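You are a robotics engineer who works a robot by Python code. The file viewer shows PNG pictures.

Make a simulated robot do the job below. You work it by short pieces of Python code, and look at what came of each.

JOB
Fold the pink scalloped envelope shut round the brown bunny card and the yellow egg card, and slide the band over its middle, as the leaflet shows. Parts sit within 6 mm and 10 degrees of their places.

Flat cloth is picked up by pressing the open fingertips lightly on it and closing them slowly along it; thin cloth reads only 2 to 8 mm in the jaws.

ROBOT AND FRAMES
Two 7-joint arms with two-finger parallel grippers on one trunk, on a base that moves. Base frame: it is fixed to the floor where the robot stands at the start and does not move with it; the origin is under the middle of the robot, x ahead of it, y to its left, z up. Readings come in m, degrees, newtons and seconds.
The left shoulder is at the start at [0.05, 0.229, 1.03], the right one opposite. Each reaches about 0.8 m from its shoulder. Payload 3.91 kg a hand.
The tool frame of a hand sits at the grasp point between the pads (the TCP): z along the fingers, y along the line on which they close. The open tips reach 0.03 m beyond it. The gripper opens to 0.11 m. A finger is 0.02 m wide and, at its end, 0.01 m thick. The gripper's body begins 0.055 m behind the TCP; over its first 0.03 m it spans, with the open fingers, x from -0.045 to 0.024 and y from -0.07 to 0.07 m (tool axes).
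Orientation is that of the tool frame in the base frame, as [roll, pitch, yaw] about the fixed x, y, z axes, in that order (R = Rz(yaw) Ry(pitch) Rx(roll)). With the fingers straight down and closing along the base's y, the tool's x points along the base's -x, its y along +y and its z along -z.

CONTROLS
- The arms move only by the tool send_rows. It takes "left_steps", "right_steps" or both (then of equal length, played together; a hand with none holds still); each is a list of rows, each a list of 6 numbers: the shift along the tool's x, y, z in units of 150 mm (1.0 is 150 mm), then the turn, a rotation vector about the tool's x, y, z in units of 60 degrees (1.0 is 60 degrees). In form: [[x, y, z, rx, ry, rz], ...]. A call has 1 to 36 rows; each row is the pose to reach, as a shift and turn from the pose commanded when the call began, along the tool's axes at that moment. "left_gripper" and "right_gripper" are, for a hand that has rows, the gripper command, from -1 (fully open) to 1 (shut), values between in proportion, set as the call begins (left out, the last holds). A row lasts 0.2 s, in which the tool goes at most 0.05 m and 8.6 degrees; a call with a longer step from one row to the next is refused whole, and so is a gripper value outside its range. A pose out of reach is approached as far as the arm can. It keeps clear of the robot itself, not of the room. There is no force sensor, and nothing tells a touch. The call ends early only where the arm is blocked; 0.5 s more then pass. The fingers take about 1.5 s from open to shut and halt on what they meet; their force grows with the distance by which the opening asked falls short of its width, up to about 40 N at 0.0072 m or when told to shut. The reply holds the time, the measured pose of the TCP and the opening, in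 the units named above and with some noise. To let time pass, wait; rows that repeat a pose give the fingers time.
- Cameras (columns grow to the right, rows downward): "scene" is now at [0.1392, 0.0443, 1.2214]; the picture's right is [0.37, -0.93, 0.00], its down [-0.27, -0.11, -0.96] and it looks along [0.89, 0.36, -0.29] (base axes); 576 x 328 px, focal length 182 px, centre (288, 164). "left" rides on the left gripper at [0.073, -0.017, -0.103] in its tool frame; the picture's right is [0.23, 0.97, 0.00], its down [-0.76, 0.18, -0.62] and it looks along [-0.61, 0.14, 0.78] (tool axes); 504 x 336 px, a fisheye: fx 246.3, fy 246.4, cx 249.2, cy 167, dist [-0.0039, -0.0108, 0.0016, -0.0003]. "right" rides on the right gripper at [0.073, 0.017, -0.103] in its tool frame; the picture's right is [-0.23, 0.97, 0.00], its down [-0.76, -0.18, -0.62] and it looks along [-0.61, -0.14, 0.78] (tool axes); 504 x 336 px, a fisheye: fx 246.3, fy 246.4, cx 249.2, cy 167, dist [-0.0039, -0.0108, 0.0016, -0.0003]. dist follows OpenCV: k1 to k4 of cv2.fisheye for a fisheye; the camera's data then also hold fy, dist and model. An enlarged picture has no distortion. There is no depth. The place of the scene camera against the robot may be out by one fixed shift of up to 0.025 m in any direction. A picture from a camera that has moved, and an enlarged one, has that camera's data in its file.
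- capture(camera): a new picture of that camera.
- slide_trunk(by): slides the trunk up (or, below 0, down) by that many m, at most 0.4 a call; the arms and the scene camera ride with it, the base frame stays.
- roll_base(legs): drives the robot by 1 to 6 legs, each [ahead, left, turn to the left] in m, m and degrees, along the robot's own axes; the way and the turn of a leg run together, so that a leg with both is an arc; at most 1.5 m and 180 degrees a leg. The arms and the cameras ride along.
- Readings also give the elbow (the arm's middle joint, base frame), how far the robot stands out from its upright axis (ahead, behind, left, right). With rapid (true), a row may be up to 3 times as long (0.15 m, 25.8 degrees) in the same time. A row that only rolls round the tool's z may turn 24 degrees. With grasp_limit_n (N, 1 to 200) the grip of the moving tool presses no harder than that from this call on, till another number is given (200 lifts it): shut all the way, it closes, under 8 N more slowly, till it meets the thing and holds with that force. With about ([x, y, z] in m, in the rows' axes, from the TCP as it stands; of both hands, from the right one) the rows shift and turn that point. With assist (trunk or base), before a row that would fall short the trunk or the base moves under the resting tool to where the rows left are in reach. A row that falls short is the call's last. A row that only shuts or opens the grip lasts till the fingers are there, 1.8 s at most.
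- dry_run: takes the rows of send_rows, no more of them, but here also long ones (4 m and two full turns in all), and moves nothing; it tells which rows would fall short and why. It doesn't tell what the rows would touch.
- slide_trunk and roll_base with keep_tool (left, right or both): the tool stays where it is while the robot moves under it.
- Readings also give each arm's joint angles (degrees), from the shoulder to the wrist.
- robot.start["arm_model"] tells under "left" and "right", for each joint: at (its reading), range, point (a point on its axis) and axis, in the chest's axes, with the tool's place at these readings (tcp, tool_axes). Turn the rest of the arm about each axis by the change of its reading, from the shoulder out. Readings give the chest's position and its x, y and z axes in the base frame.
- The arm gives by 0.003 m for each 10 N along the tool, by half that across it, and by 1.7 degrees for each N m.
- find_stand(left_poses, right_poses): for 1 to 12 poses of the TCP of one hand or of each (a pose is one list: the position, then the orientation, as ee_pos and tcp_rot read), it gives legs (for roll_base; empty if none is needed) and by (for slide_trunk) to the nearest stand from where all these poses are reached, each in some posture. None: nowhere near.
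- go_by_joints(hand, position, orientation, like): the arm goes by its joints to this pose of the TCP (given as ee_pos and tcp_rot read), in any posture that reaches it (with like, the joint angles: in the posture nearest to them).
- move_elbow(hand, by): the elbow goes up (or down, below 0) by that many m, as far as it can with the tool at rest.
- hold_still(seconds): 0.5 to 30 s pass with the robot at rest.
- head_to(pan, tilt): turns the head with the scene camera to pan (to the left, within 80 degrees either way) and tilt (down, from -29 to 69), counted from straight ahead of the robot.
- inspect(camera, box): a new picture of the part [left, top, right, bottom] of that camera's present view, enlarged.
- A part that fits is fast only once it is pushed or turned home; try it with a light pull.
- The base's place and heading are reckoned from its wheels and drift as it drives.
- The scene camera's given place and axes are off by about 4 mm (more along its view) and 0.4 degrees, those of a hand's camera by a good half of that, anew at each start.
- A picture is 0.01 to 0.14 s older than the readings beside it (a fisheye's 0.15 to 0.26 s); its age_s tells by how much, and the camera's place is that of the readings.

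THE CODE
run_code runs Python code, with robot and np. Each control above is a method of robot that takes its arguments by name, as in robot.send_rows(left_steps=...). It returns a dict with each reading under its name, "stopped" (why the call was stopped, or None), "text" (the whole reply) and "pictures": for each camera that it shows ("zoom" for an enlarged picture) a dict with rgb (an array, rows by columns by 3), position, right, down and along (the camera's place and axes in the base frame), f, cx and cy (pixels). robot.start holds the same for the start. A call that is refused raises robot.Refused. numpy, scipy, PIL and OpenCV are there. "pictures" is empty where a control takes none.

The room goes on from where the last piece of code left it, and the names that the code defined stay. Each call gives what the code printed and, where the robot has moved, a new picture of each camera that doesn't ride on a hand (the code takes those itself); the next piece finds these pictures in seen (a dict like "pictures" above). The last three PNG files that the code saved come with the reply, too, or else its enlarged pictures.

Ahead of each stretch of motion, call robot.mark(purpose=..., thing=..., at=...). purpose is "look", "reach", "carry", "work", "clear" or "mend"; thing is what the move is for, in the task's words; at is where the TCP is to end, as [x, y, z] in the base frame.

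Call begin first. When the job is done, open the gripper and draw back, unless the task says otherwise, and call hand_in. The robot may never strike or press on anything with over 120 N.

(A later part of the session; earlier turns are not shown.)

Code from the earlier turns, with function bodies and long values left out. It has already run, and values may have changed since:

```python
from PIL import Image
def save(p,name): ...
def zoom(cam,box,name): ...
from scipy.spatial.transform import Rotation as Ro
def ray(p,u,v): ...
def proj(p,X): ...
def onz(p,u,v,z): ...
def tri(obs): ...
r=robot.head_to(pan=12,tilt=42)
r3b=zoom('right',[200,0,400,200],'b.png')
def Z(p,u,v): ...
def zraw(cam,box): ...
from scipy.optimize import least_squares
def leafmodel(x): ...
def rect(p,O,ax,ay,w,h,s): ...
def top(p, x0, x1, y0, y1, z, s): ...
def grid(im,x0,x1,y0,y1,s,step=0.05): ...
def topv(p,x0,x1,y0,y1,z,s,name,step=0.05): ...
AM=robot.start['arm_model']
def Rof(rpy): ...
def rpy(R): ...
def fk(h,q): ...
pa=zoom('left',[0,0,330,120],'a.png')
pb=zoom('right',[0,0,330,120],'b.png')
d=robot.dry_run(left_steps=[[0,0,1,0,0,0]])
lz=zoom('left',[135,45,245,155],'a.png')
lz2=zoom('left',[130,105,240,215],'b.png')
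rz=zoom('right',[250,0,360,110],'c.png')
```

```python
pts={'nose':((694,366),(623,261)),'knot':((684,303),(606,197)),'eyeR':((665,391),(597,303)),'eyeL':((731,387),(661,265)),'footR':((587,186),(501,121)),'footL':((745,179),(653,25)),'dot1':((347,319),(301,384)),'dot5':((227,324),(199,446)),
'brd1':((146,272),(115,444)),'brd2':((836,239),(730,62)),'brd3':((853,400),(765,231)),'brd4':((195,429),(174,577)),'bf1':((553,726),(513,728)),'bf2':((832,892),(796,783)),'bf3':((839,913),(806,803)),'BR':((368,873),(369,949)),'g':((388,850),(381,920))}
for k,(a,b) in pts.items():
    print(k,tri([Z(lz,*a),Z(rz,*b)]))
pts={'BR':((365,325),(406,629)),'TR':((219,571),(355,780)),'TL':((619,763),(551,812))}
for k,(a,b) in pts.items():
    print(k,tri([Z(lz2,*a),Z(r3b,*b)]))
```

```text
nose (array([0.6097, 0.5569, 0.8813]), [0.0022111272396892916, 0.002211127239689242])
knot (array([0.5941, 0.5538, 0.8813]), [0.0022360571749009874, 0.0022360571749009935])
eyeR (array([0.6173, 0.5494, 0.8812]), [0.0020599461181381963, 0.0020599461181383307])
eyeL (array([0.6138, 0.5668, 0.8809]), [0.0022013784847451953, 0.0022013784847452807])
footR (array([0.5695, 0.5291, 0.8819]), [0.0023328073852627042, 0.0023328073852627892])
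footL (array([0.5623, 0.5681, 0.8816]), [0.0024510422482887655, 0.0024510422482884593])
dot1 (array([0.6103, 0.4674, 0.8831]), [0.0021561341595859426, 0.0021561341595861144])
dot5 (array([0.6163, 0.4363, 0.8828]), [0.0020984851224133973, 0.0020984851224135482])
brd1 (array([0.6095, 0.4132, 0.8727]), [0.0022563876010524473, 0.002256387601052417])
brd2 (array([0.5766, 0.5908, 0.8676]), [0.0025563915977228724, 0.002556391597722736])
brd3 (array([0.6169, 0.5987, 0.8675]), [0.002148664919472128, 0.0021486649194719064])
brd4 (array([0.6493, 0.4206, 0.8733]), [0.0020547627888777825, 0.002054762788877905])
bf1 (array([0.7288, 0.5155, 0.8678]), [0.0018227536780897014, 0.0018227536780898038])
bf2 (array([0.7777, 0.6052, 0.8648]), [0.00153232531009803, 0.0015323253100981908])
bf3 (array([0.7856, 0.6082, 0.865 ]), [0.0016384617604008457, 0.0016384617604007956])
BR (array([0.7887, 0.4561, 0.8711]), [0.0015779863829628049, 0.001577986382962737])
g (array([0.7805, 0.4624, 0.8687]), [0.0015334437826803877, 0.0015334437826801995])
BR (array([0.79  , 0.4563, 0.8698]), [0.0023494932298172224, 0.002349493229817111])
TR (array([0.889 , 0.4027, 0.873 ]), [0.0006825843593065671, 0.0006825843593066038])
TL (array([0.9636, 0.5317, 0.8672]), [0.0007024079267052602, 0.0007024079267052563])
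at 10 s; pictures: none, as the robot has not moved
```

```python
state={}
cmd={}
def upd(r):
    for k,v in r.items():
        if k not in('pictures','text'): state[k]=v
def meas(h): return np.array(state[h+'_ee_pos']),Rof(state[h+'_tcp_rot'])
def sync(h): cmd[h]=meas(h)
upd(r); sync('left'); sync('right')
def Rz(a): return Ro.from_euler('z',a,degrees=True).as_matrix()
def Rax(ax,a): ax=np.asarray(ax,float); return Ro.from_rotvec(ax/np.linalg.norm(ax)*np.radians(a)).as_matrix()
RD=np.diag([-1.,1,-1])
def down(yaw): return Rz(yaw)@RD
def row(h,p,R):
    p0,R0=cmd[h]
    return list(R0.T@(np.asarray(p)-p0)/0.15)+list(Ro.from_matrix(R0.T@R).as_rotvec()/np.radians(60))
def dry(h,poses):
    return robot.dry_run(**{h+'_steps':[row(h,*P) for P in poses]})['text']
for bx in (0.31,0.36):
    off=np.array([0.198-bx,0.371-0.48,0])
    print(bx,'bunny',dry('left',[(np.array([0.597,0.554,1.0])+off,down(11)),(np.array([0.597,0.554,0.91])+off,down(11))]))
    print(bx,'egg',dry('left',[(np.array([0.63,0.45,1.0])+off,down(-79)),(np.array([0.63,0.45,0.91])+off,down(-79))]))
    print(bx,'egg',dry('left',[(np.array([0.63,0.45,1.0])+off,down(11)),(np.array([0.63,0.45,0.91])+off,down(11))]))
    print(bx,'env',dry('left',[(np.array([0.885,0.525,1.0])+off,down(-28)),(np.array([0.885,0.525,0.90])+off,down(-28))]))
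```

```text
0.31 bunny left hand would fall short: row 2 (row 2: joint 1, 2 at its end (1 is at the shoulder); short by 0.079 m and 0.0 degrees; another posture of the arm reaches the last pose; with assist the robot looks for a place from which the rows are in reach)
0.31 egg left hand would fall short: row 1, 2 (row 1: joint 1, 2 at its end (1 is at the shoulder); short by 0.114 m and 21.0 degrees; another posture of the arm reaches the last pose; with assist the robot looks for a place from which the rows are in reach)
0.31 egg left hand would fall short: row 1, 2 (row 1: joint 1, 2 at its end (1 is at the shoulder); short by 0.114 m and 4.0 degrees; another posture of the arm reaches the last pose; with assist the robot looks for a place from which the rows are in reach)
0.31 env left hand would fall short: row 1, 2 (row 1: joint 1, 2 at its end (1 is at the shoulder); short by 0.126 m and 6.0 degrees; another posture of the arm reaches the last pose; with assist the robot looks for a place from which the rows are in reach)
0.36 bunny left hand would fall short: row 1, 2 (row 1: joint 2, 4 at its end (1 is at the shoulder); short by 0.075 m and 3.0 degrees; another posture of the arm reaches the last pose; with assist the robot looks for a place from which the rows are in reach)
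0.36 egg left hand would fall short: row 1, 2 (row 1: joint 1, 2 at its end (1 is at the shoulder); short by 0.119 m and 22.0 degrees; another posture of the arm reaches the last pose; with assist the robot looks for a place from which the rows are in reach)
0.36 egg left hand would fall short: row 1, 2 (row 1: joint 1, 2 at its end (1 is at the shoulder); short by 0.119 m and 4.0 degrees; another posture of the arm reaches the last pose; with assist the robot looks for a place from which the rows are in reach)
0.36 env left hand would fall short: row 1, 2 (row 1: joint 1, 2 at its end (1 is at the shoulder); short by 0.092 m and 6.0 degrees; another posture of the arm reaches the last pose; with assist the robot looks for a place from which the rows are in reach)
at 10 s; pictures: scene
```

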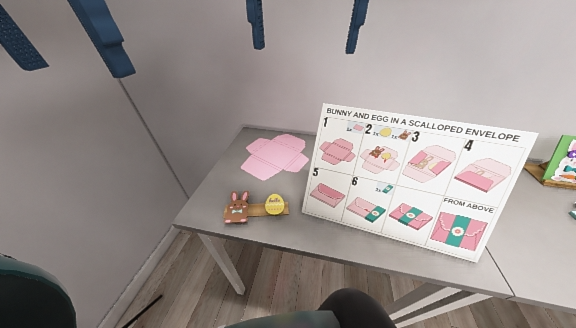

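```python
def chest():
    return np.array(state['chest position']),np.array(state['chest axes']).T
def fkw(h,q,ch=None):
    c,C=ch or chest(); p,R,pts=fk(h,q); return c+C@p,C@R,pts@C.T+c
for h in('left','right'):
    p,R,pts=fkw(h,state[h+'_joint angles']); print(h,p-meas(h)[0],rpy(R),pts[3],state[h+'_elbow'])
def swivel(h,pts):
    s,e,w=pts[1],pts[3],pts[5]; n=(w-s)/np.linalg.norm(w-s)
    up=np.array([0,0,1.]); up=up-n*(up@n); up/=np.linalg.norm(up)
    out=np.cross(up,n)*(1 if h=='left' else -1)
    v=e-s; return np.degrees(np.arctan2(v@up,v@out))   # 0: elbow out, 90: up, -90: down
def ik(h,p,R,sw,ch=None,q0=None):
    rg=np.array(AM[h]['range'])
    def f(q):
        pp,RR,pts=fkw(h,q,ch)
        return np.r_[(pp-p)*100,Ro.from_matrix(RR.T@R).as_rotvec()*20,((swivel(h,pts)-sw+180)%360-180)*0.02]
    best=None
    for q in ([q0] if q0 is not None else [[60,30,-60,70,0,60,0],[60,30,60,70,0,60,0],[110,40,-90,70,0,-60,0],[60,30,-40,70,90,60,90],[60,30,-40,70,-90,60,-90]]):
        s=least_squares(f,np.clip(q,rg[:,0]+1,rg[:,1]-1),bounds=(rg[:,0],rg[:,1]),max_nfev=60)
        if q0 is not None: return s.x,s.cost
        if best is None: best=[]
        if s.cost<1e-3 and not any(np.abs(s.x-b).max()<3 for b in best): best.append(s.x)
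    return best
print([swivel(h,fkw(h,state[h+'_joint angles'])[2]) for h in('left','right')])
ch=(np.array([0.31,0.48,1.19]),Rz(-6))
for n,p,y in [('bunny',[0.597,0.554,0.91],11),('egg',[0.63,0.45,0.91],-79),('egg',[0.63,0.45,0.91],101),('env',[0.885,0.525,0.9],-28),('env2',[0.8,0.555,0.9],-5)]:
    for sw in(-20,20,50):
        print(n,y,sw,[np.round(q).astype(int).tolist() for q in ik('left',np.array(p),down(y),sw,ch)])
```

```text
left [0.0004 0.0011 0.0001] [-179.9836    0.0938  175.3735] [0.3116 0.8327 1.3781] [0.3137, 0.8315, 1.3776]
right [ 0.0006 -0.0008  0.0001] [179.93    -0.0463 175.1718] [0.4917 0.1524 1.3489] [0.4911, 0.1531, 1.3481]
[np.float64(14.96490545337434), np.float64(4.9579924844968595)]
bunny 11 -20 [[57, 37, -79, 134, -115, 101, -71], [57, 37, -79, 134, 65, -101, 109]]
bunny 11 20 [[100, 30, -121, 134, -102, 65, -59], [100, 30, -121, 134, 78, -65, 121]]
bunny 11 50 [[122, 12, -142, 134, -94, 38, -54], [122, 12, -142, 134, 86, -38, 126]]
egg -79 -20 [[64, 17, -83, 114, 67, -99, 21], [64, 17, -83, 114, -113, 99, -159]]
egg -79 20 [[98, 12, -115, 114, 88, -66, 28], [98, 12, -115, 114, -92, 66, -152]]
egg -79 50 [[118, -2, -134, 114, 106, -40, 25], [118, -2, -134, 114, -74, 40, -155]]
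egg 101 -20 [[64, 17, -83, 114, -113, 99, 21]]
egg 101 20 [[98, 12, -115, 114, -92, 66, 28]]
egg 101 50 [[118, -2, -134, 114, -74, 40, 25]]
env -28 -20 [[70, 16, -72, 63, 67, -91, 21], [70, 16, -72, 63, -113, 91, -159]]
env -28 20 [[91, 15, -113, 63, 101, -70, 23], [91, 15, -113, 63, -79, 70, -157]]
env -28 50 [[103, 6, -141, 63, 131, -56, 16], [103, 6, -141, 63, -49, 56, -164]]
env2 -5 -20 [[63, 30, -71, 92, 67, -95, 58], [63, 30, -71, 92, -113, 95, -122]]
env2 -5 20 [[95, 28, -116, 92, 94, -67, 63], [95, 28, -116, 92, -86, 67, -117]]
env2 -5 50 [[113, 15, -144, 92, 119, -46, 55], [113, 15, -144, 92, -61, 46, -125]]
at 10 s; pictures: none, as the robot has not moved
```

```python
robot.mark(purpose='reach',thing='pink scalloped envelope',at=[0.63,0.73,1.28])
x,y,hd=state['robot x, y, heading']
d=Rz(-hd)@np.array([0.31-x,0.48-y,0])
r=robot.roll_base(legs=[[float(d[0]),float(d[1]),-1.3]]); print(r['text']); upd(r); sync('left'); sync('right')
R4=robot.capture(camera='right')['pictures']['right']; L4=robot.capture(camera='left')['pictures']['left']
Image.fromarray(np.hstack([L4['rgb'],R4['rgb']])).save('c.png')
r4a=zoom('right',[60,20,300,220],'a.png')
l4a=zoom('left',[20,20,220,200],'b.png')
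```

```text
t: 11.3
left_ee_pos: [0.6346, 0.731, 1.2839]
left_tcp_rot: [180.0, 0.0, 174.1]
left_grip_width: 0.1099
left_joint angles: [-3.6, 125.5, 42.3, 110.0, -41.9, 105.7, -137.8]
left_elbow: [0.4363, 0.9362, 1.3768]
right_ee_pos: [0.7247, 0.4888, 1.2937]
right_tcp_rot: [-180.0, 0.0, 174.1]
right_grip_width: 0.1101
right_joint angles: [120.4, -3.8, -74.5, 59.3, -68.3, 115.4, -107.7]
right_elbow: [0.6037, 0.252, 1.3492]
trunk travel left (down, up): [-0.408, 0.095]
robot x, y, heading: [0.3093, 0.4726, -5.7]
stands out: [0.456, 0.295, 0.547, 0.295]
chest position: [0.3076, 0.4724, 1.1878]
chest axes: [[0.9945, -0.1047, 0.0005], [0.1047, 0.9945, 0.0007], [-0.0006, -0.0007, 1.0]]
head pan, tilt: [11.9, 42.0]
at 11 s; pictures: scene, c.png, a.png, b.png
```

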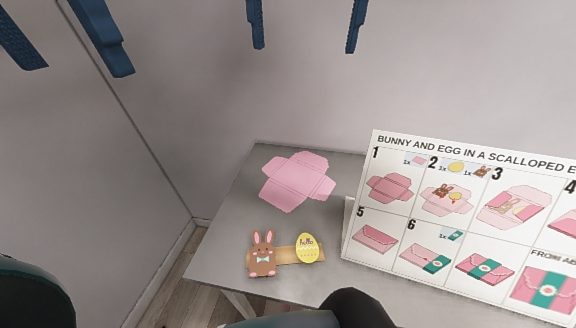

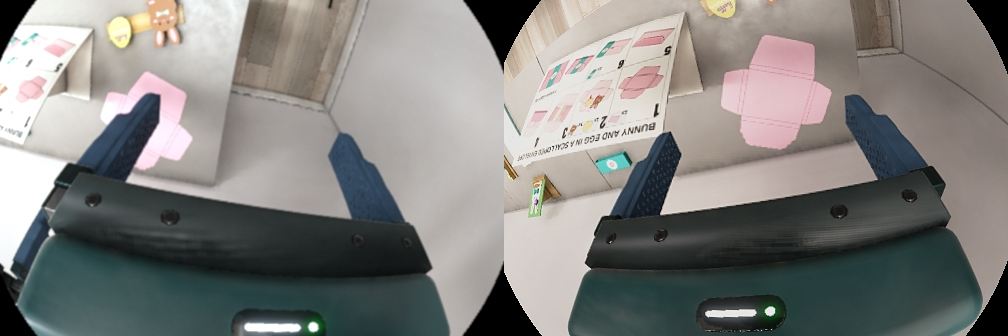

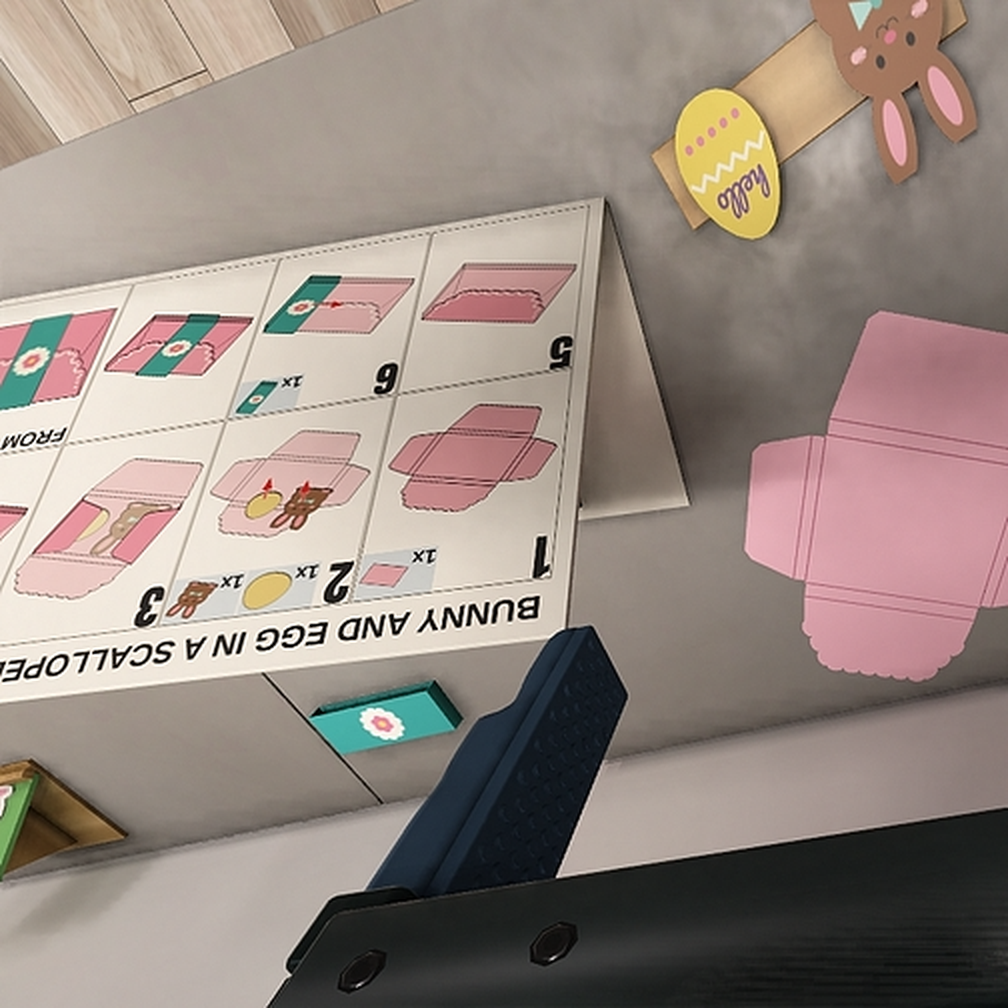

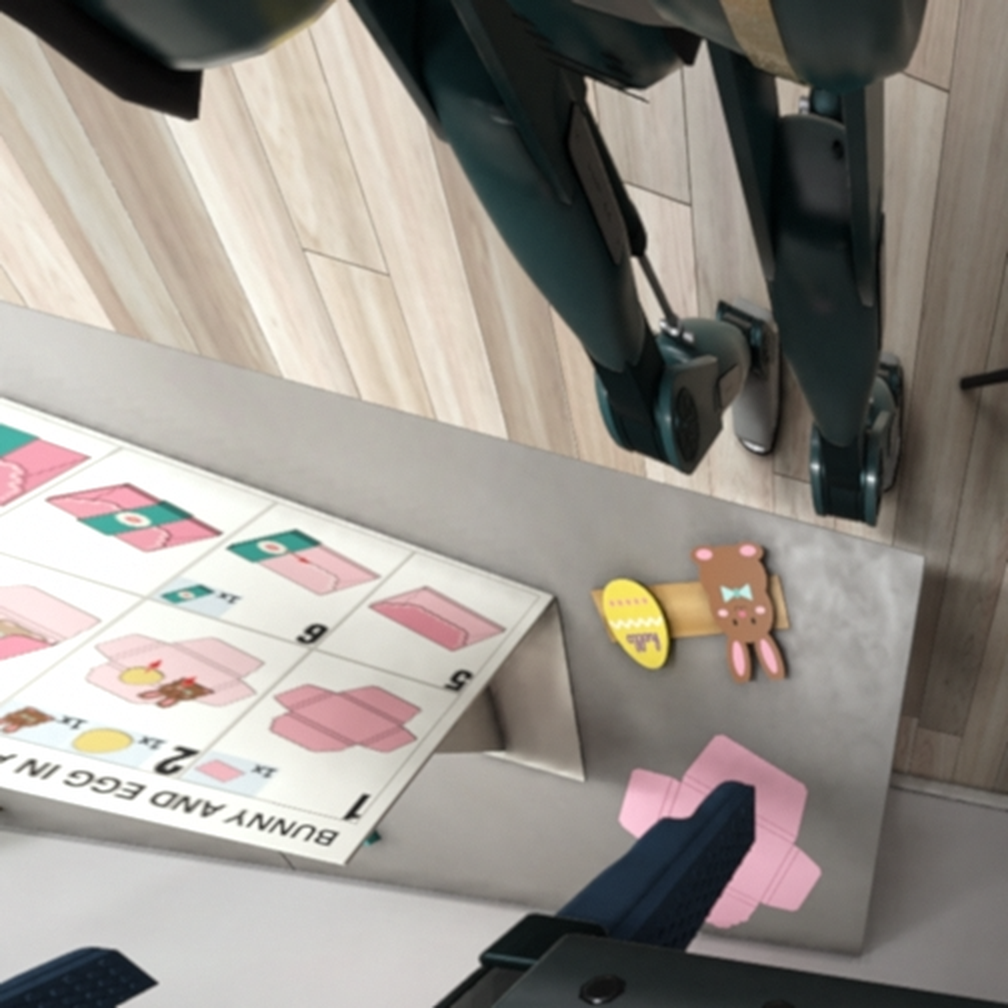

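```python
def shot(cam,box,name=None):
    r=robot.inspect(camera=cam,box=box); p=r['pictures']['zoom']; p['cam']=cam
    if name:
        im=Image.fromarray(p['rgb']); im=im.resize((im.width*2,im.height*2),Image.LANCZOS); im.save(name)
    return p
b4=shot('right',[85,135,145,190],'a.png')
e4r=shot('right',[205,25,335,155],'b.png')
e4s=shot('scene',[245,145,355,215],'c.png')
for n,uv in dict(a=(311,715),b=(441,697),c=(462,725),d=(345,755)).items(): print(n,onz(*Z(r4a,*uv),0.892))
print(onz(*Z(r4a,382,803),0.877),onz(*Z(r4a,690,505),0.877),onz(*Z(r4a,604,198),0.877))
```

```text
a [ 0.8601 -0.0592  0.892 ]
b [0.882 0.064 0.892]
c [0.9142 0.0613 0.892 ]
d [ 0.9079 -0.0654  0.892 ]
[ 0.9797 -0.0947  0.877 ] [0.8032 0.344  0.877 ] [0.6209 0.3795 0.877 ]
at 11 s; pictures: a.png, b.png, c.png
```

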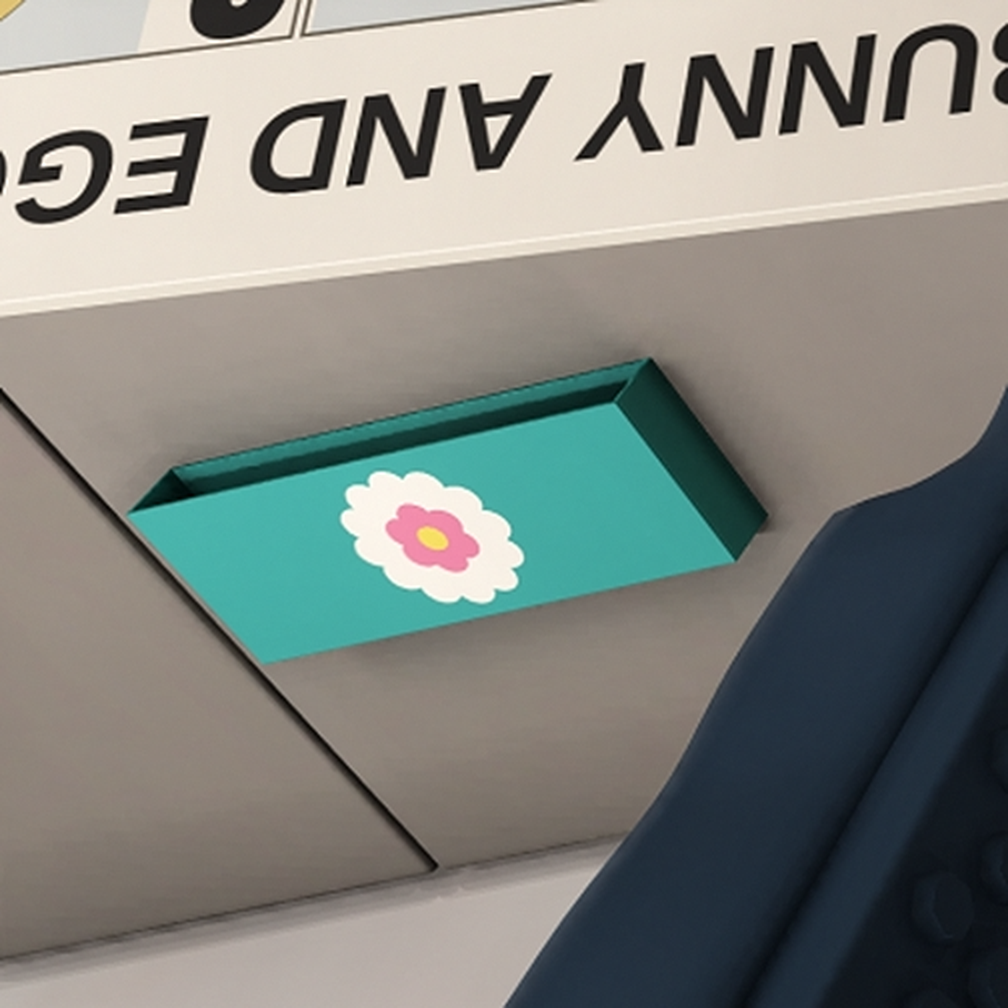

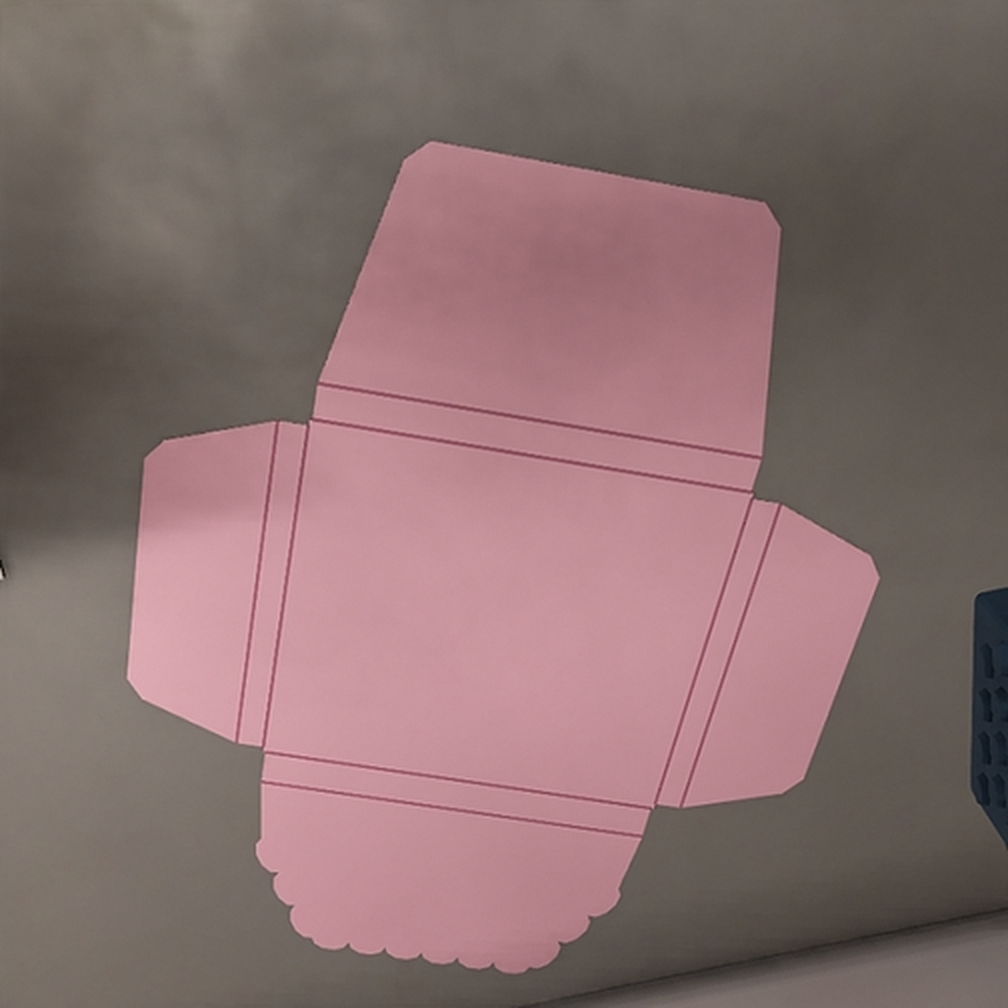

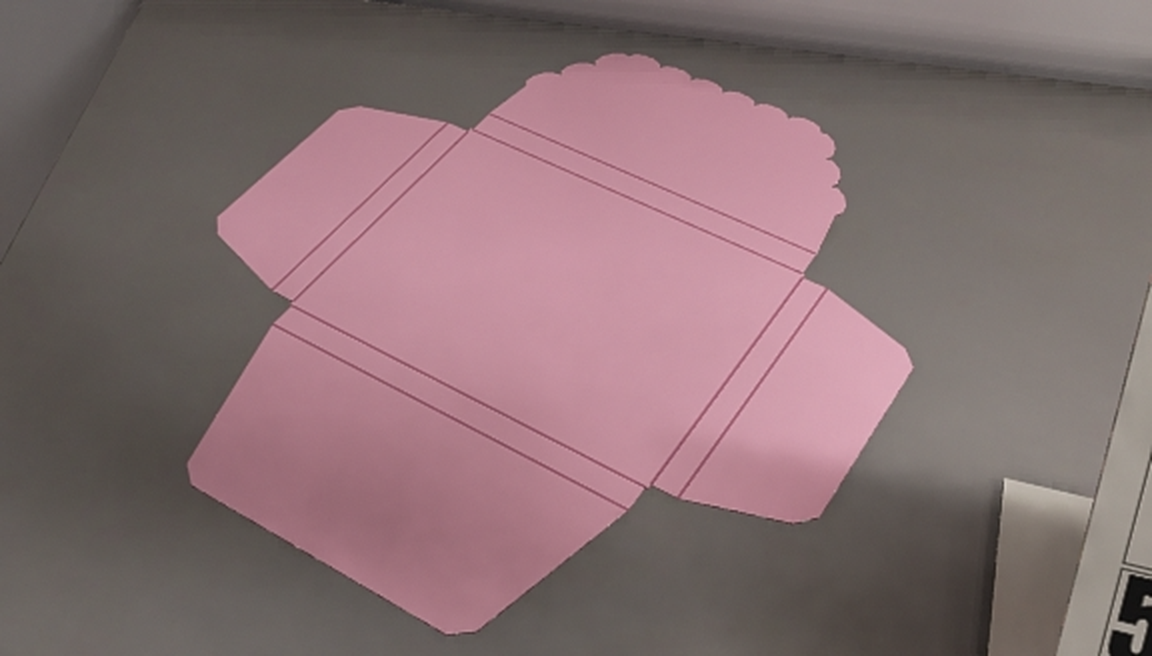

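```python
ch=chest()
X,Y,Zv=np.eye(3)
ex=Rz(-5)@-Y; ey=Rz(-5)@X
tests=[('drag',[0.87,0.49,0.905],down(-28)),('egg+',[0.63,0.45,0.91],down(101)),('egg-',[0.63,0.45,0.91],down(-79)),
('eggp+',[0.817,0.57,0.905],down(85)),('eggp-',[0.817,0.57,0.905],down(-95)),
('roll45',[0.83,0.75,0.89],Rax(ey,-45)@down(-5)),('tilt45 camup',[0.83,0.75,0.89],Rax(ey,-45)@down(85)),('tilt45 camdown',[0.83,0.75,0.89],Rax(ey,-45)@down(-95)),
('pinch',[0.83,0.72,0.885],Rax(ey,-90)@down(-5)),('pinch35',[0.81,0.72,0.885],Rz(35)@Rax(ey,-90)@down(-5))]
for n,p,R in tests:
    print(n,R[:,2])
    for sw in(-20,20):
        print('   ',sw,[np.round(q).astype(int).tolist() for q in ik('left',np.array(p),R,sw,ch)])
```

```text
drag [ 0.  0. -1.]
    -20 [[71, 14, -73, 64, 68, -92, 25], [71, 14, -73, 64, -112, 92, -155]]
    20 [[92, 13, -113, 64, 102, -71, 27], [92, 13, -113, 64, -78, 71, -153]]
egg+ [ 0.  0. -1.]
    -20 [[64, 19, -82, 115, -113, 99, 20]]
    20 [[98, 14, -115, 115, -92, 66, 28]]
egg- [ 0.  0. -1.]
    -20 [[64, 19, -82, 115, 67, -99, 20], [64, 19, -82, 115, -113, 99, -160]]
    20 [[98, 13, -115, 115, 88, -66, 28], [98, 13, -115, 115, -92, 66, -152]]
eggp+ [ 0.  0. -1.]
    -20 [[64, 32, -69, 89, -112, 96, -37], [64, 32, -69, 89, 68, -96, 143]]
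    20 [[96, 31, -115, 89, -84, 68, -33], [96, 31, -115, 89, 96, -68, 147]]
eggp- [ 0.  0. -1.]
    -20 [[64, 32, -69, 89, -112, 96, 143], [64, 32, -69, 89, 68, -96, -37]]
    20 [[96, 31, -115, 89, -84, 68, 147], [96, 31, -115, 89, 96, -68, -33]]
roll45 [-0.0616 -0.7044 -0.7071]
    -20 [[41, 54, -41, 70, 109, -83, 1]]
    20 [[81, 60, -109, 70, -34, 65, 167], [81, 60, -109, 70, 146, -65, -13]]
tilt45 camup [-0.0616 -0.7044 -0.7071]
    -20 [[41, 54, -41, 70, -71, 83, -89], [41, 54, -41, 70, 109, -83, 91]]
    20 [[81, 60, -109, 70, -34, 65, -103], [81, 60, -109, 70, 146, -65, 77]]
tilt45 camdown [-0.0616 -0.7044 -0.7071]
    -20 [[41, 54, -41, 70, -71, 83, 91], [41, 54, -41, 70, 109, -83, -89]]
    20 [[81, 60, -109, 70, -34, 65, 77], [81, 60, -109, 70, 146, -65, -103]]
pinch [-0.0872 -0.9962  0.    ]
    -20 [[43, 39, -46, 34, -33, 101, 156]]
    20 [[57, 43, -94, 34, 3, 98, 145]]
pinch35 [ 0.5   -0.866  0.   ]
    -20 [[2, 50, -18, 81, -26, 51, 158]]
    20 [[39, 67, -81, 81, 26, 51, 125], [39, 67, -81, 81, -154, -51, -55]]
at 11 s; pictures: none, as the robot has not moved
```

```python
from scipy.spatial.transform import Slerp
def seg(P0,P1,n,ease=True):
    sl=Slerp([0,1],Ro.from_matrix([P0[1],P1[1]])); out=[]
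    for i in range(1,n+1):
        s=i/n
        if ease: s=0.5*s+0.5*(3*s*s-2*s**3)
        out.append((P0[0]+(np.asarray(P1[0])-P0[0])*s,sl(min(s,1)).as_matrix()))
    return out
def ang(Ra,Rb): return np.degrees(Ro.from_matrix(Ra.T@Rb).magnitude())
def path(P0,wps,v=0.04,w=7.0,ease=True):
    out=[]
    for W_ in wps:
        P1=(np.asarray(W_[0],float),W_[1]); vv=W_[2] if len(W_)>2 else v
        k=1.25 if ease else 1
        n=int(max(1,np.ceil(k*np.linalg.norm(P1[0]-P0[0])/vv),np.ceil(k*ang(P0[1],P1[1])/w)))
        out+=seg(P0,P1,n,ease); P0=P1
    return out
def show(hs=('left','right')):
    for h in hs:
        p,R=meas(h); print(h,'p',p,'err mm',np.round((p-cmd[h][0])*1000,1),'rpy',state[h+'_tcp_rot'],'rerr',np.round(np.degrees(Ro.from_matrix(R@cmd[h][1].T).as_rotvec()),2),'w',state[h+'_grip_width'],'q',state[h+'_joint angles'],'el',state[h+'_elbow'])
def gcmd(w): return float(np.clip(1-2*w/0.11,-1,1))
def run(left=None,right=None,lg=None,rg=None,verbose=True,**kw):
    L={'left':left,'right':right}; L={h:list(v) for h,v in L.items() if v}
    n=max(len(v) for v in L.values())
    for h in L: L[h]+= [L[h][-1]]*(n-len(L[h]))
    for i in range(0,n,36):
        a={h+'_steps':[[float(x) for x in row(h,*P)] for P in L[h][i:i+36]] for h in L}
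        if i==0:
            if lg is not None: a['left_gripper']=gcmd(lg)
            if rg is not None: a['right_gripper']=gcmd(rg)
        r=robot.send_rows(**a,**kw); upd(r)
        for h in L: cmd[h]=L[h][i:i+36][-1]
        if r['stopped']:
            print('STOPPED',r['stopped']); print(r['text'])
            for h in L: sync(h)
            break
    if verbose: print('t',state['t'],'chest',state['chest position']); show(list(L))
    return r
def mark(purpose,thing,at): robot.mark(purpose=purpose,thing=thing,at=[round(float(x),3) for x in at])
q0=np.array(state['left_joint angles'])
tp=np.array([0.84,0.52,1.04])
sol=[q for q in ik('left',tp,down(-15),10) if q[5]>0]; print(sol)
for s in np.linspace(0,1,9):
    p,R,pts=fkw('left',q0+(sol[0]-q0)*s); print(p,R[:,2],pts[3],pts[5])
pr=path(cmd['right'],[([0.57,0.27,1.10],down(-6))])
print(dry('right',pr))
```

```text
[array([ 101.0332,   24.0494,  -99.1626,   80.0751,  -79.2317,   87.2281, -134.0213])]
[0.6334 0.7318 1.2837] [ 0.0009 -0.0009 -1.    ] [0.4334 0.9352 1.3778] [0.6332 0.732  1.4737]
[0.6554 0.8009 1.2629] [ 0.0606 -0.2237 -0.9728] [0.4077 0.9761 1.3173] [0.6439 0.8434 1.4477]
[0.6813 0.8402 1.2152] [ 0.0873 -0.4198 -0.9034] [0.4096 0.9983 1.2484] [0.6648 0.9199 1.3869]
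[0.7172 0.8356 1.1564] [ 0.0584 -0.5662 -0.8222] [0.4397 1.     1.1855] [0.7062 0.9432 1.3126]
[0.7577 0.7872 1.1046] [-0.0245 -0.6407 -0.7674] [0.4916 0.9816 1.1417] [0.7624 0.9089 1.2504]
[0.791  0.7092 1.0696] [-0.1296 -0.6232 -0.7712] [0.5541 0.9455 1.1259] [0.8157 0.8276 1.2161]
[0.8103 0.6248 1.0494] [-0.1992 -0.5023 -0.8414] [0.6137 0.8955 1.1406] [0.8483 0.7203 1.2093]
[0.8216 0.557  1.0386] [-0.1683 -0.2845 -0.9438] [0.6578 0.8364 1.1819] [0.8537 0.611  1.2179]
[0.84 0.52 1.04] [ 0.  0. -1.] [0.6774 0.7727 1.2408] [0.84 0.52 1.23]
every row is in reach
at 11 s; pictures: scene
```

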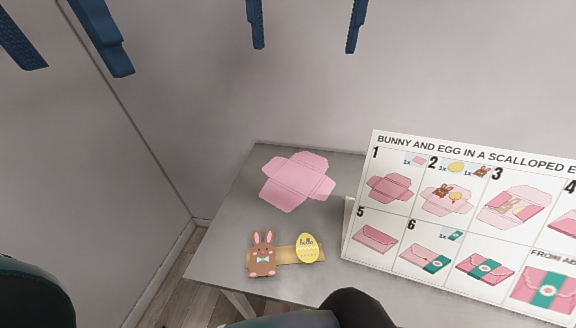

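```python
c4l=shot('left',[95,0,205,60]); c4s=shot('scene',[235,220,335,285]); e4l=shot('left',[90,60,210,180])
mark('clear','room over the envelope',[0.57,0.27,1.10])
r=run(right=pr)
mark('reach','pink scalloped envelope',tp)
r=robot.go_by_joints(hand='left',position=tp.tolist(),orientation=rpy(down(-15)).tolist(),like=sol[0].tolist()); print(r['text']); upd(r); sync('left')
L5=robot.capture(camera='left')['pictures']['left']; R5=robot.capture(camera='right')['pictures']['right']
Image.fromarray(np.hstack([L5['rgb'],R5['rgb']])).save('c.png')
```

```text
t 13.9 chest [0.3075, 0.473, 1.1877]
right p [0.5717 0.2698 1.1002] err mm [ 1.7 -0.2  0.2] rpy [179.9, 0.0, 174.1] rerr [ 0.1  -0.01  0.1 ] w 0.1101 q [118.1, 54.5, -94.5, 137.4, -65.4, 90.6, -97.6] el [0.4808, -0.0153, 1.2806]
t: 19.1
left_ee_pos: [0.8407, 0.5214, 1.0407]
left_tcp_rot: [-179.8, 0.1, 165.0]
left_grip_width: 0.1099
left_joint angles: [99.6, 24.4, -97.0, 80.5, -80.8, 88.4, -133.5]
left_elbow: [0.6786, 0.7739, 1.2341]
right_ee_pos: [0.5718, 0.2702, 1.1007]
right_tcp_rot: [-180.0, 0.0, 174.1]
right_grip_width: 0.1101
right_joint angles: [118.3, 54.4, -94.9, 137.4, -65.5, 90.4, -97.6]
right_elbow: [0.482, -0.0172, 1.2825]
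trunk travel left (down, up): [-0.408, 0.095]
robot x, y, heading: [0.3097, 0.4729, -5.7]
stands out: [0.571, 0.295, 0.404, 0.53]
chest position: [0.3096, 0.4726, 1.1895]
chest axes: [[0.9945, -0.1047, 0.0], [0.1047, 0.9945, 0.0], [0.0, 0.0, 1.0]]
head pan, tilt: [11.9, 42.0]
at 19 s; pictures: scene, c.png
```

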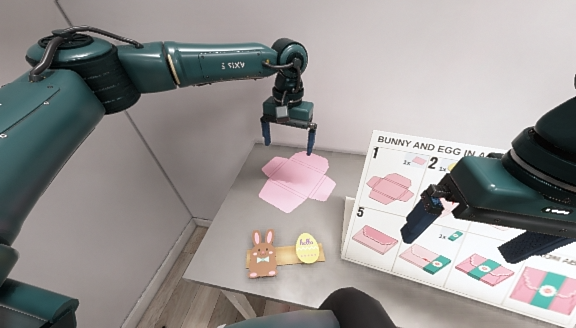

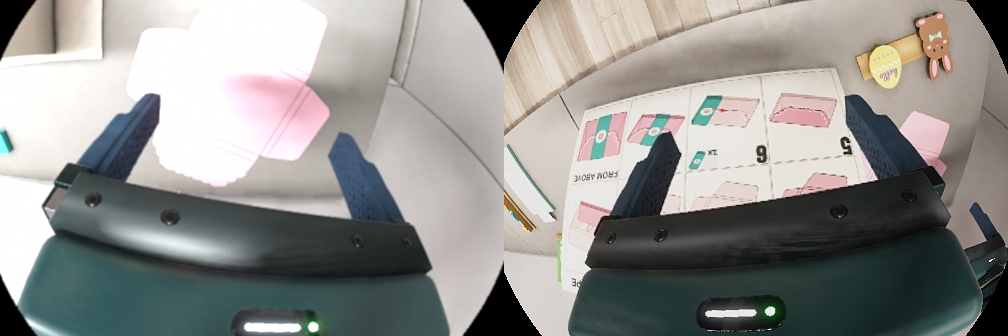

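```python
sync('right'); sync('left')
e5l=shot('left',[120,0,340,200],'a.png')
c5r=shot('right',[340,0,460,90],'b.png')
e5s=shot('scene',[245,110,355,215],'c.png')
```

```text
at 19 s; pictures: a.png, b.png, c.png
```

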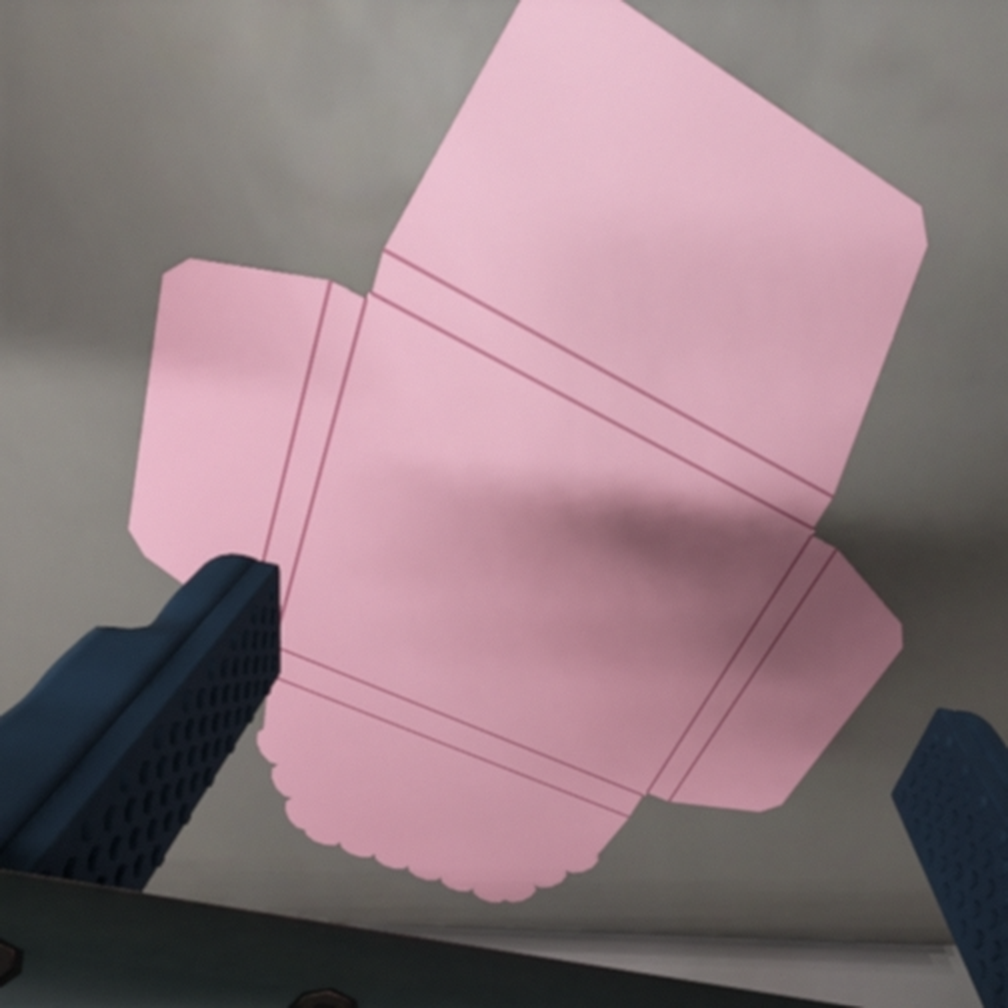

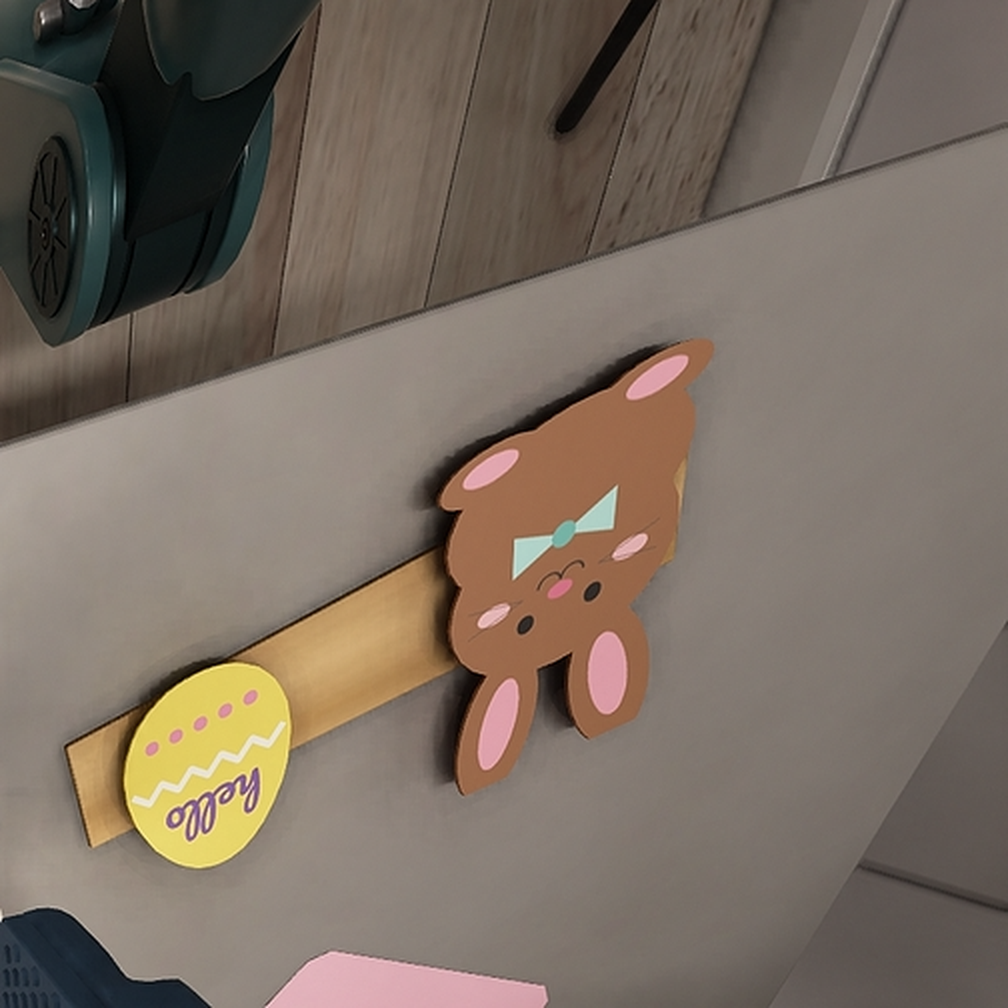

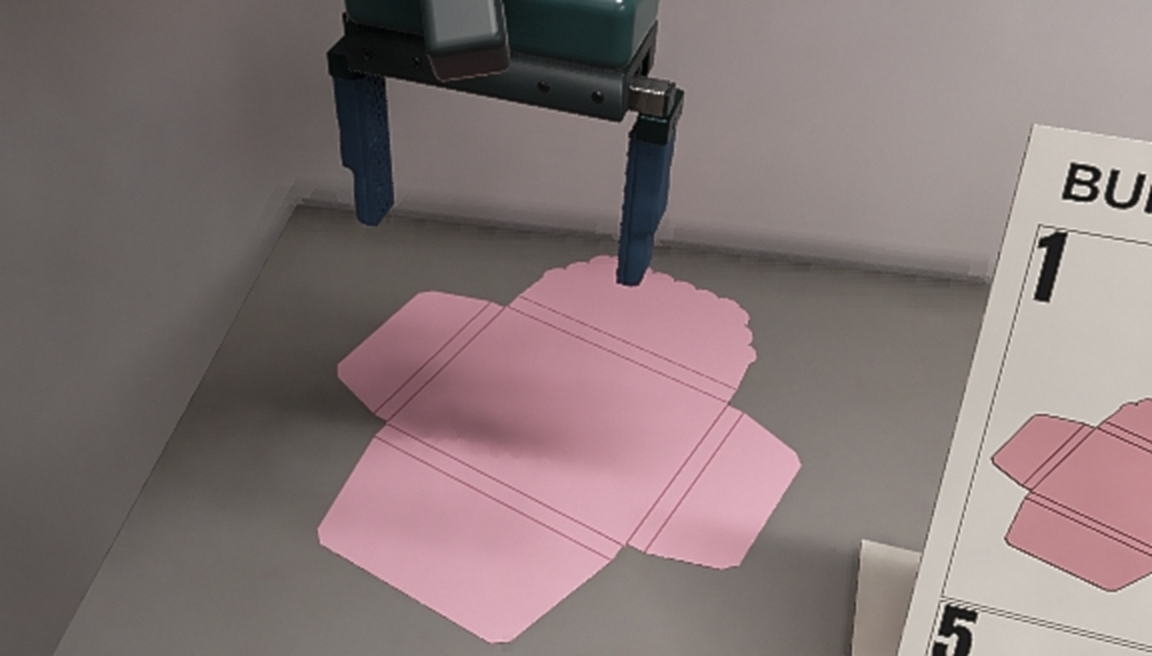

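```python
def sv(p,name,k=2):
    im=Image.fromarray(p['rgb']); im.resize((im.width*k,im.height*k),Image.LANCZOS).save(name)
sv(c4l,'a.png'); sv(c4s,'b.png'); sv(e4l,'c.png')
```

```text
at 19 s; pictures: a.png, b.png, c.png
```

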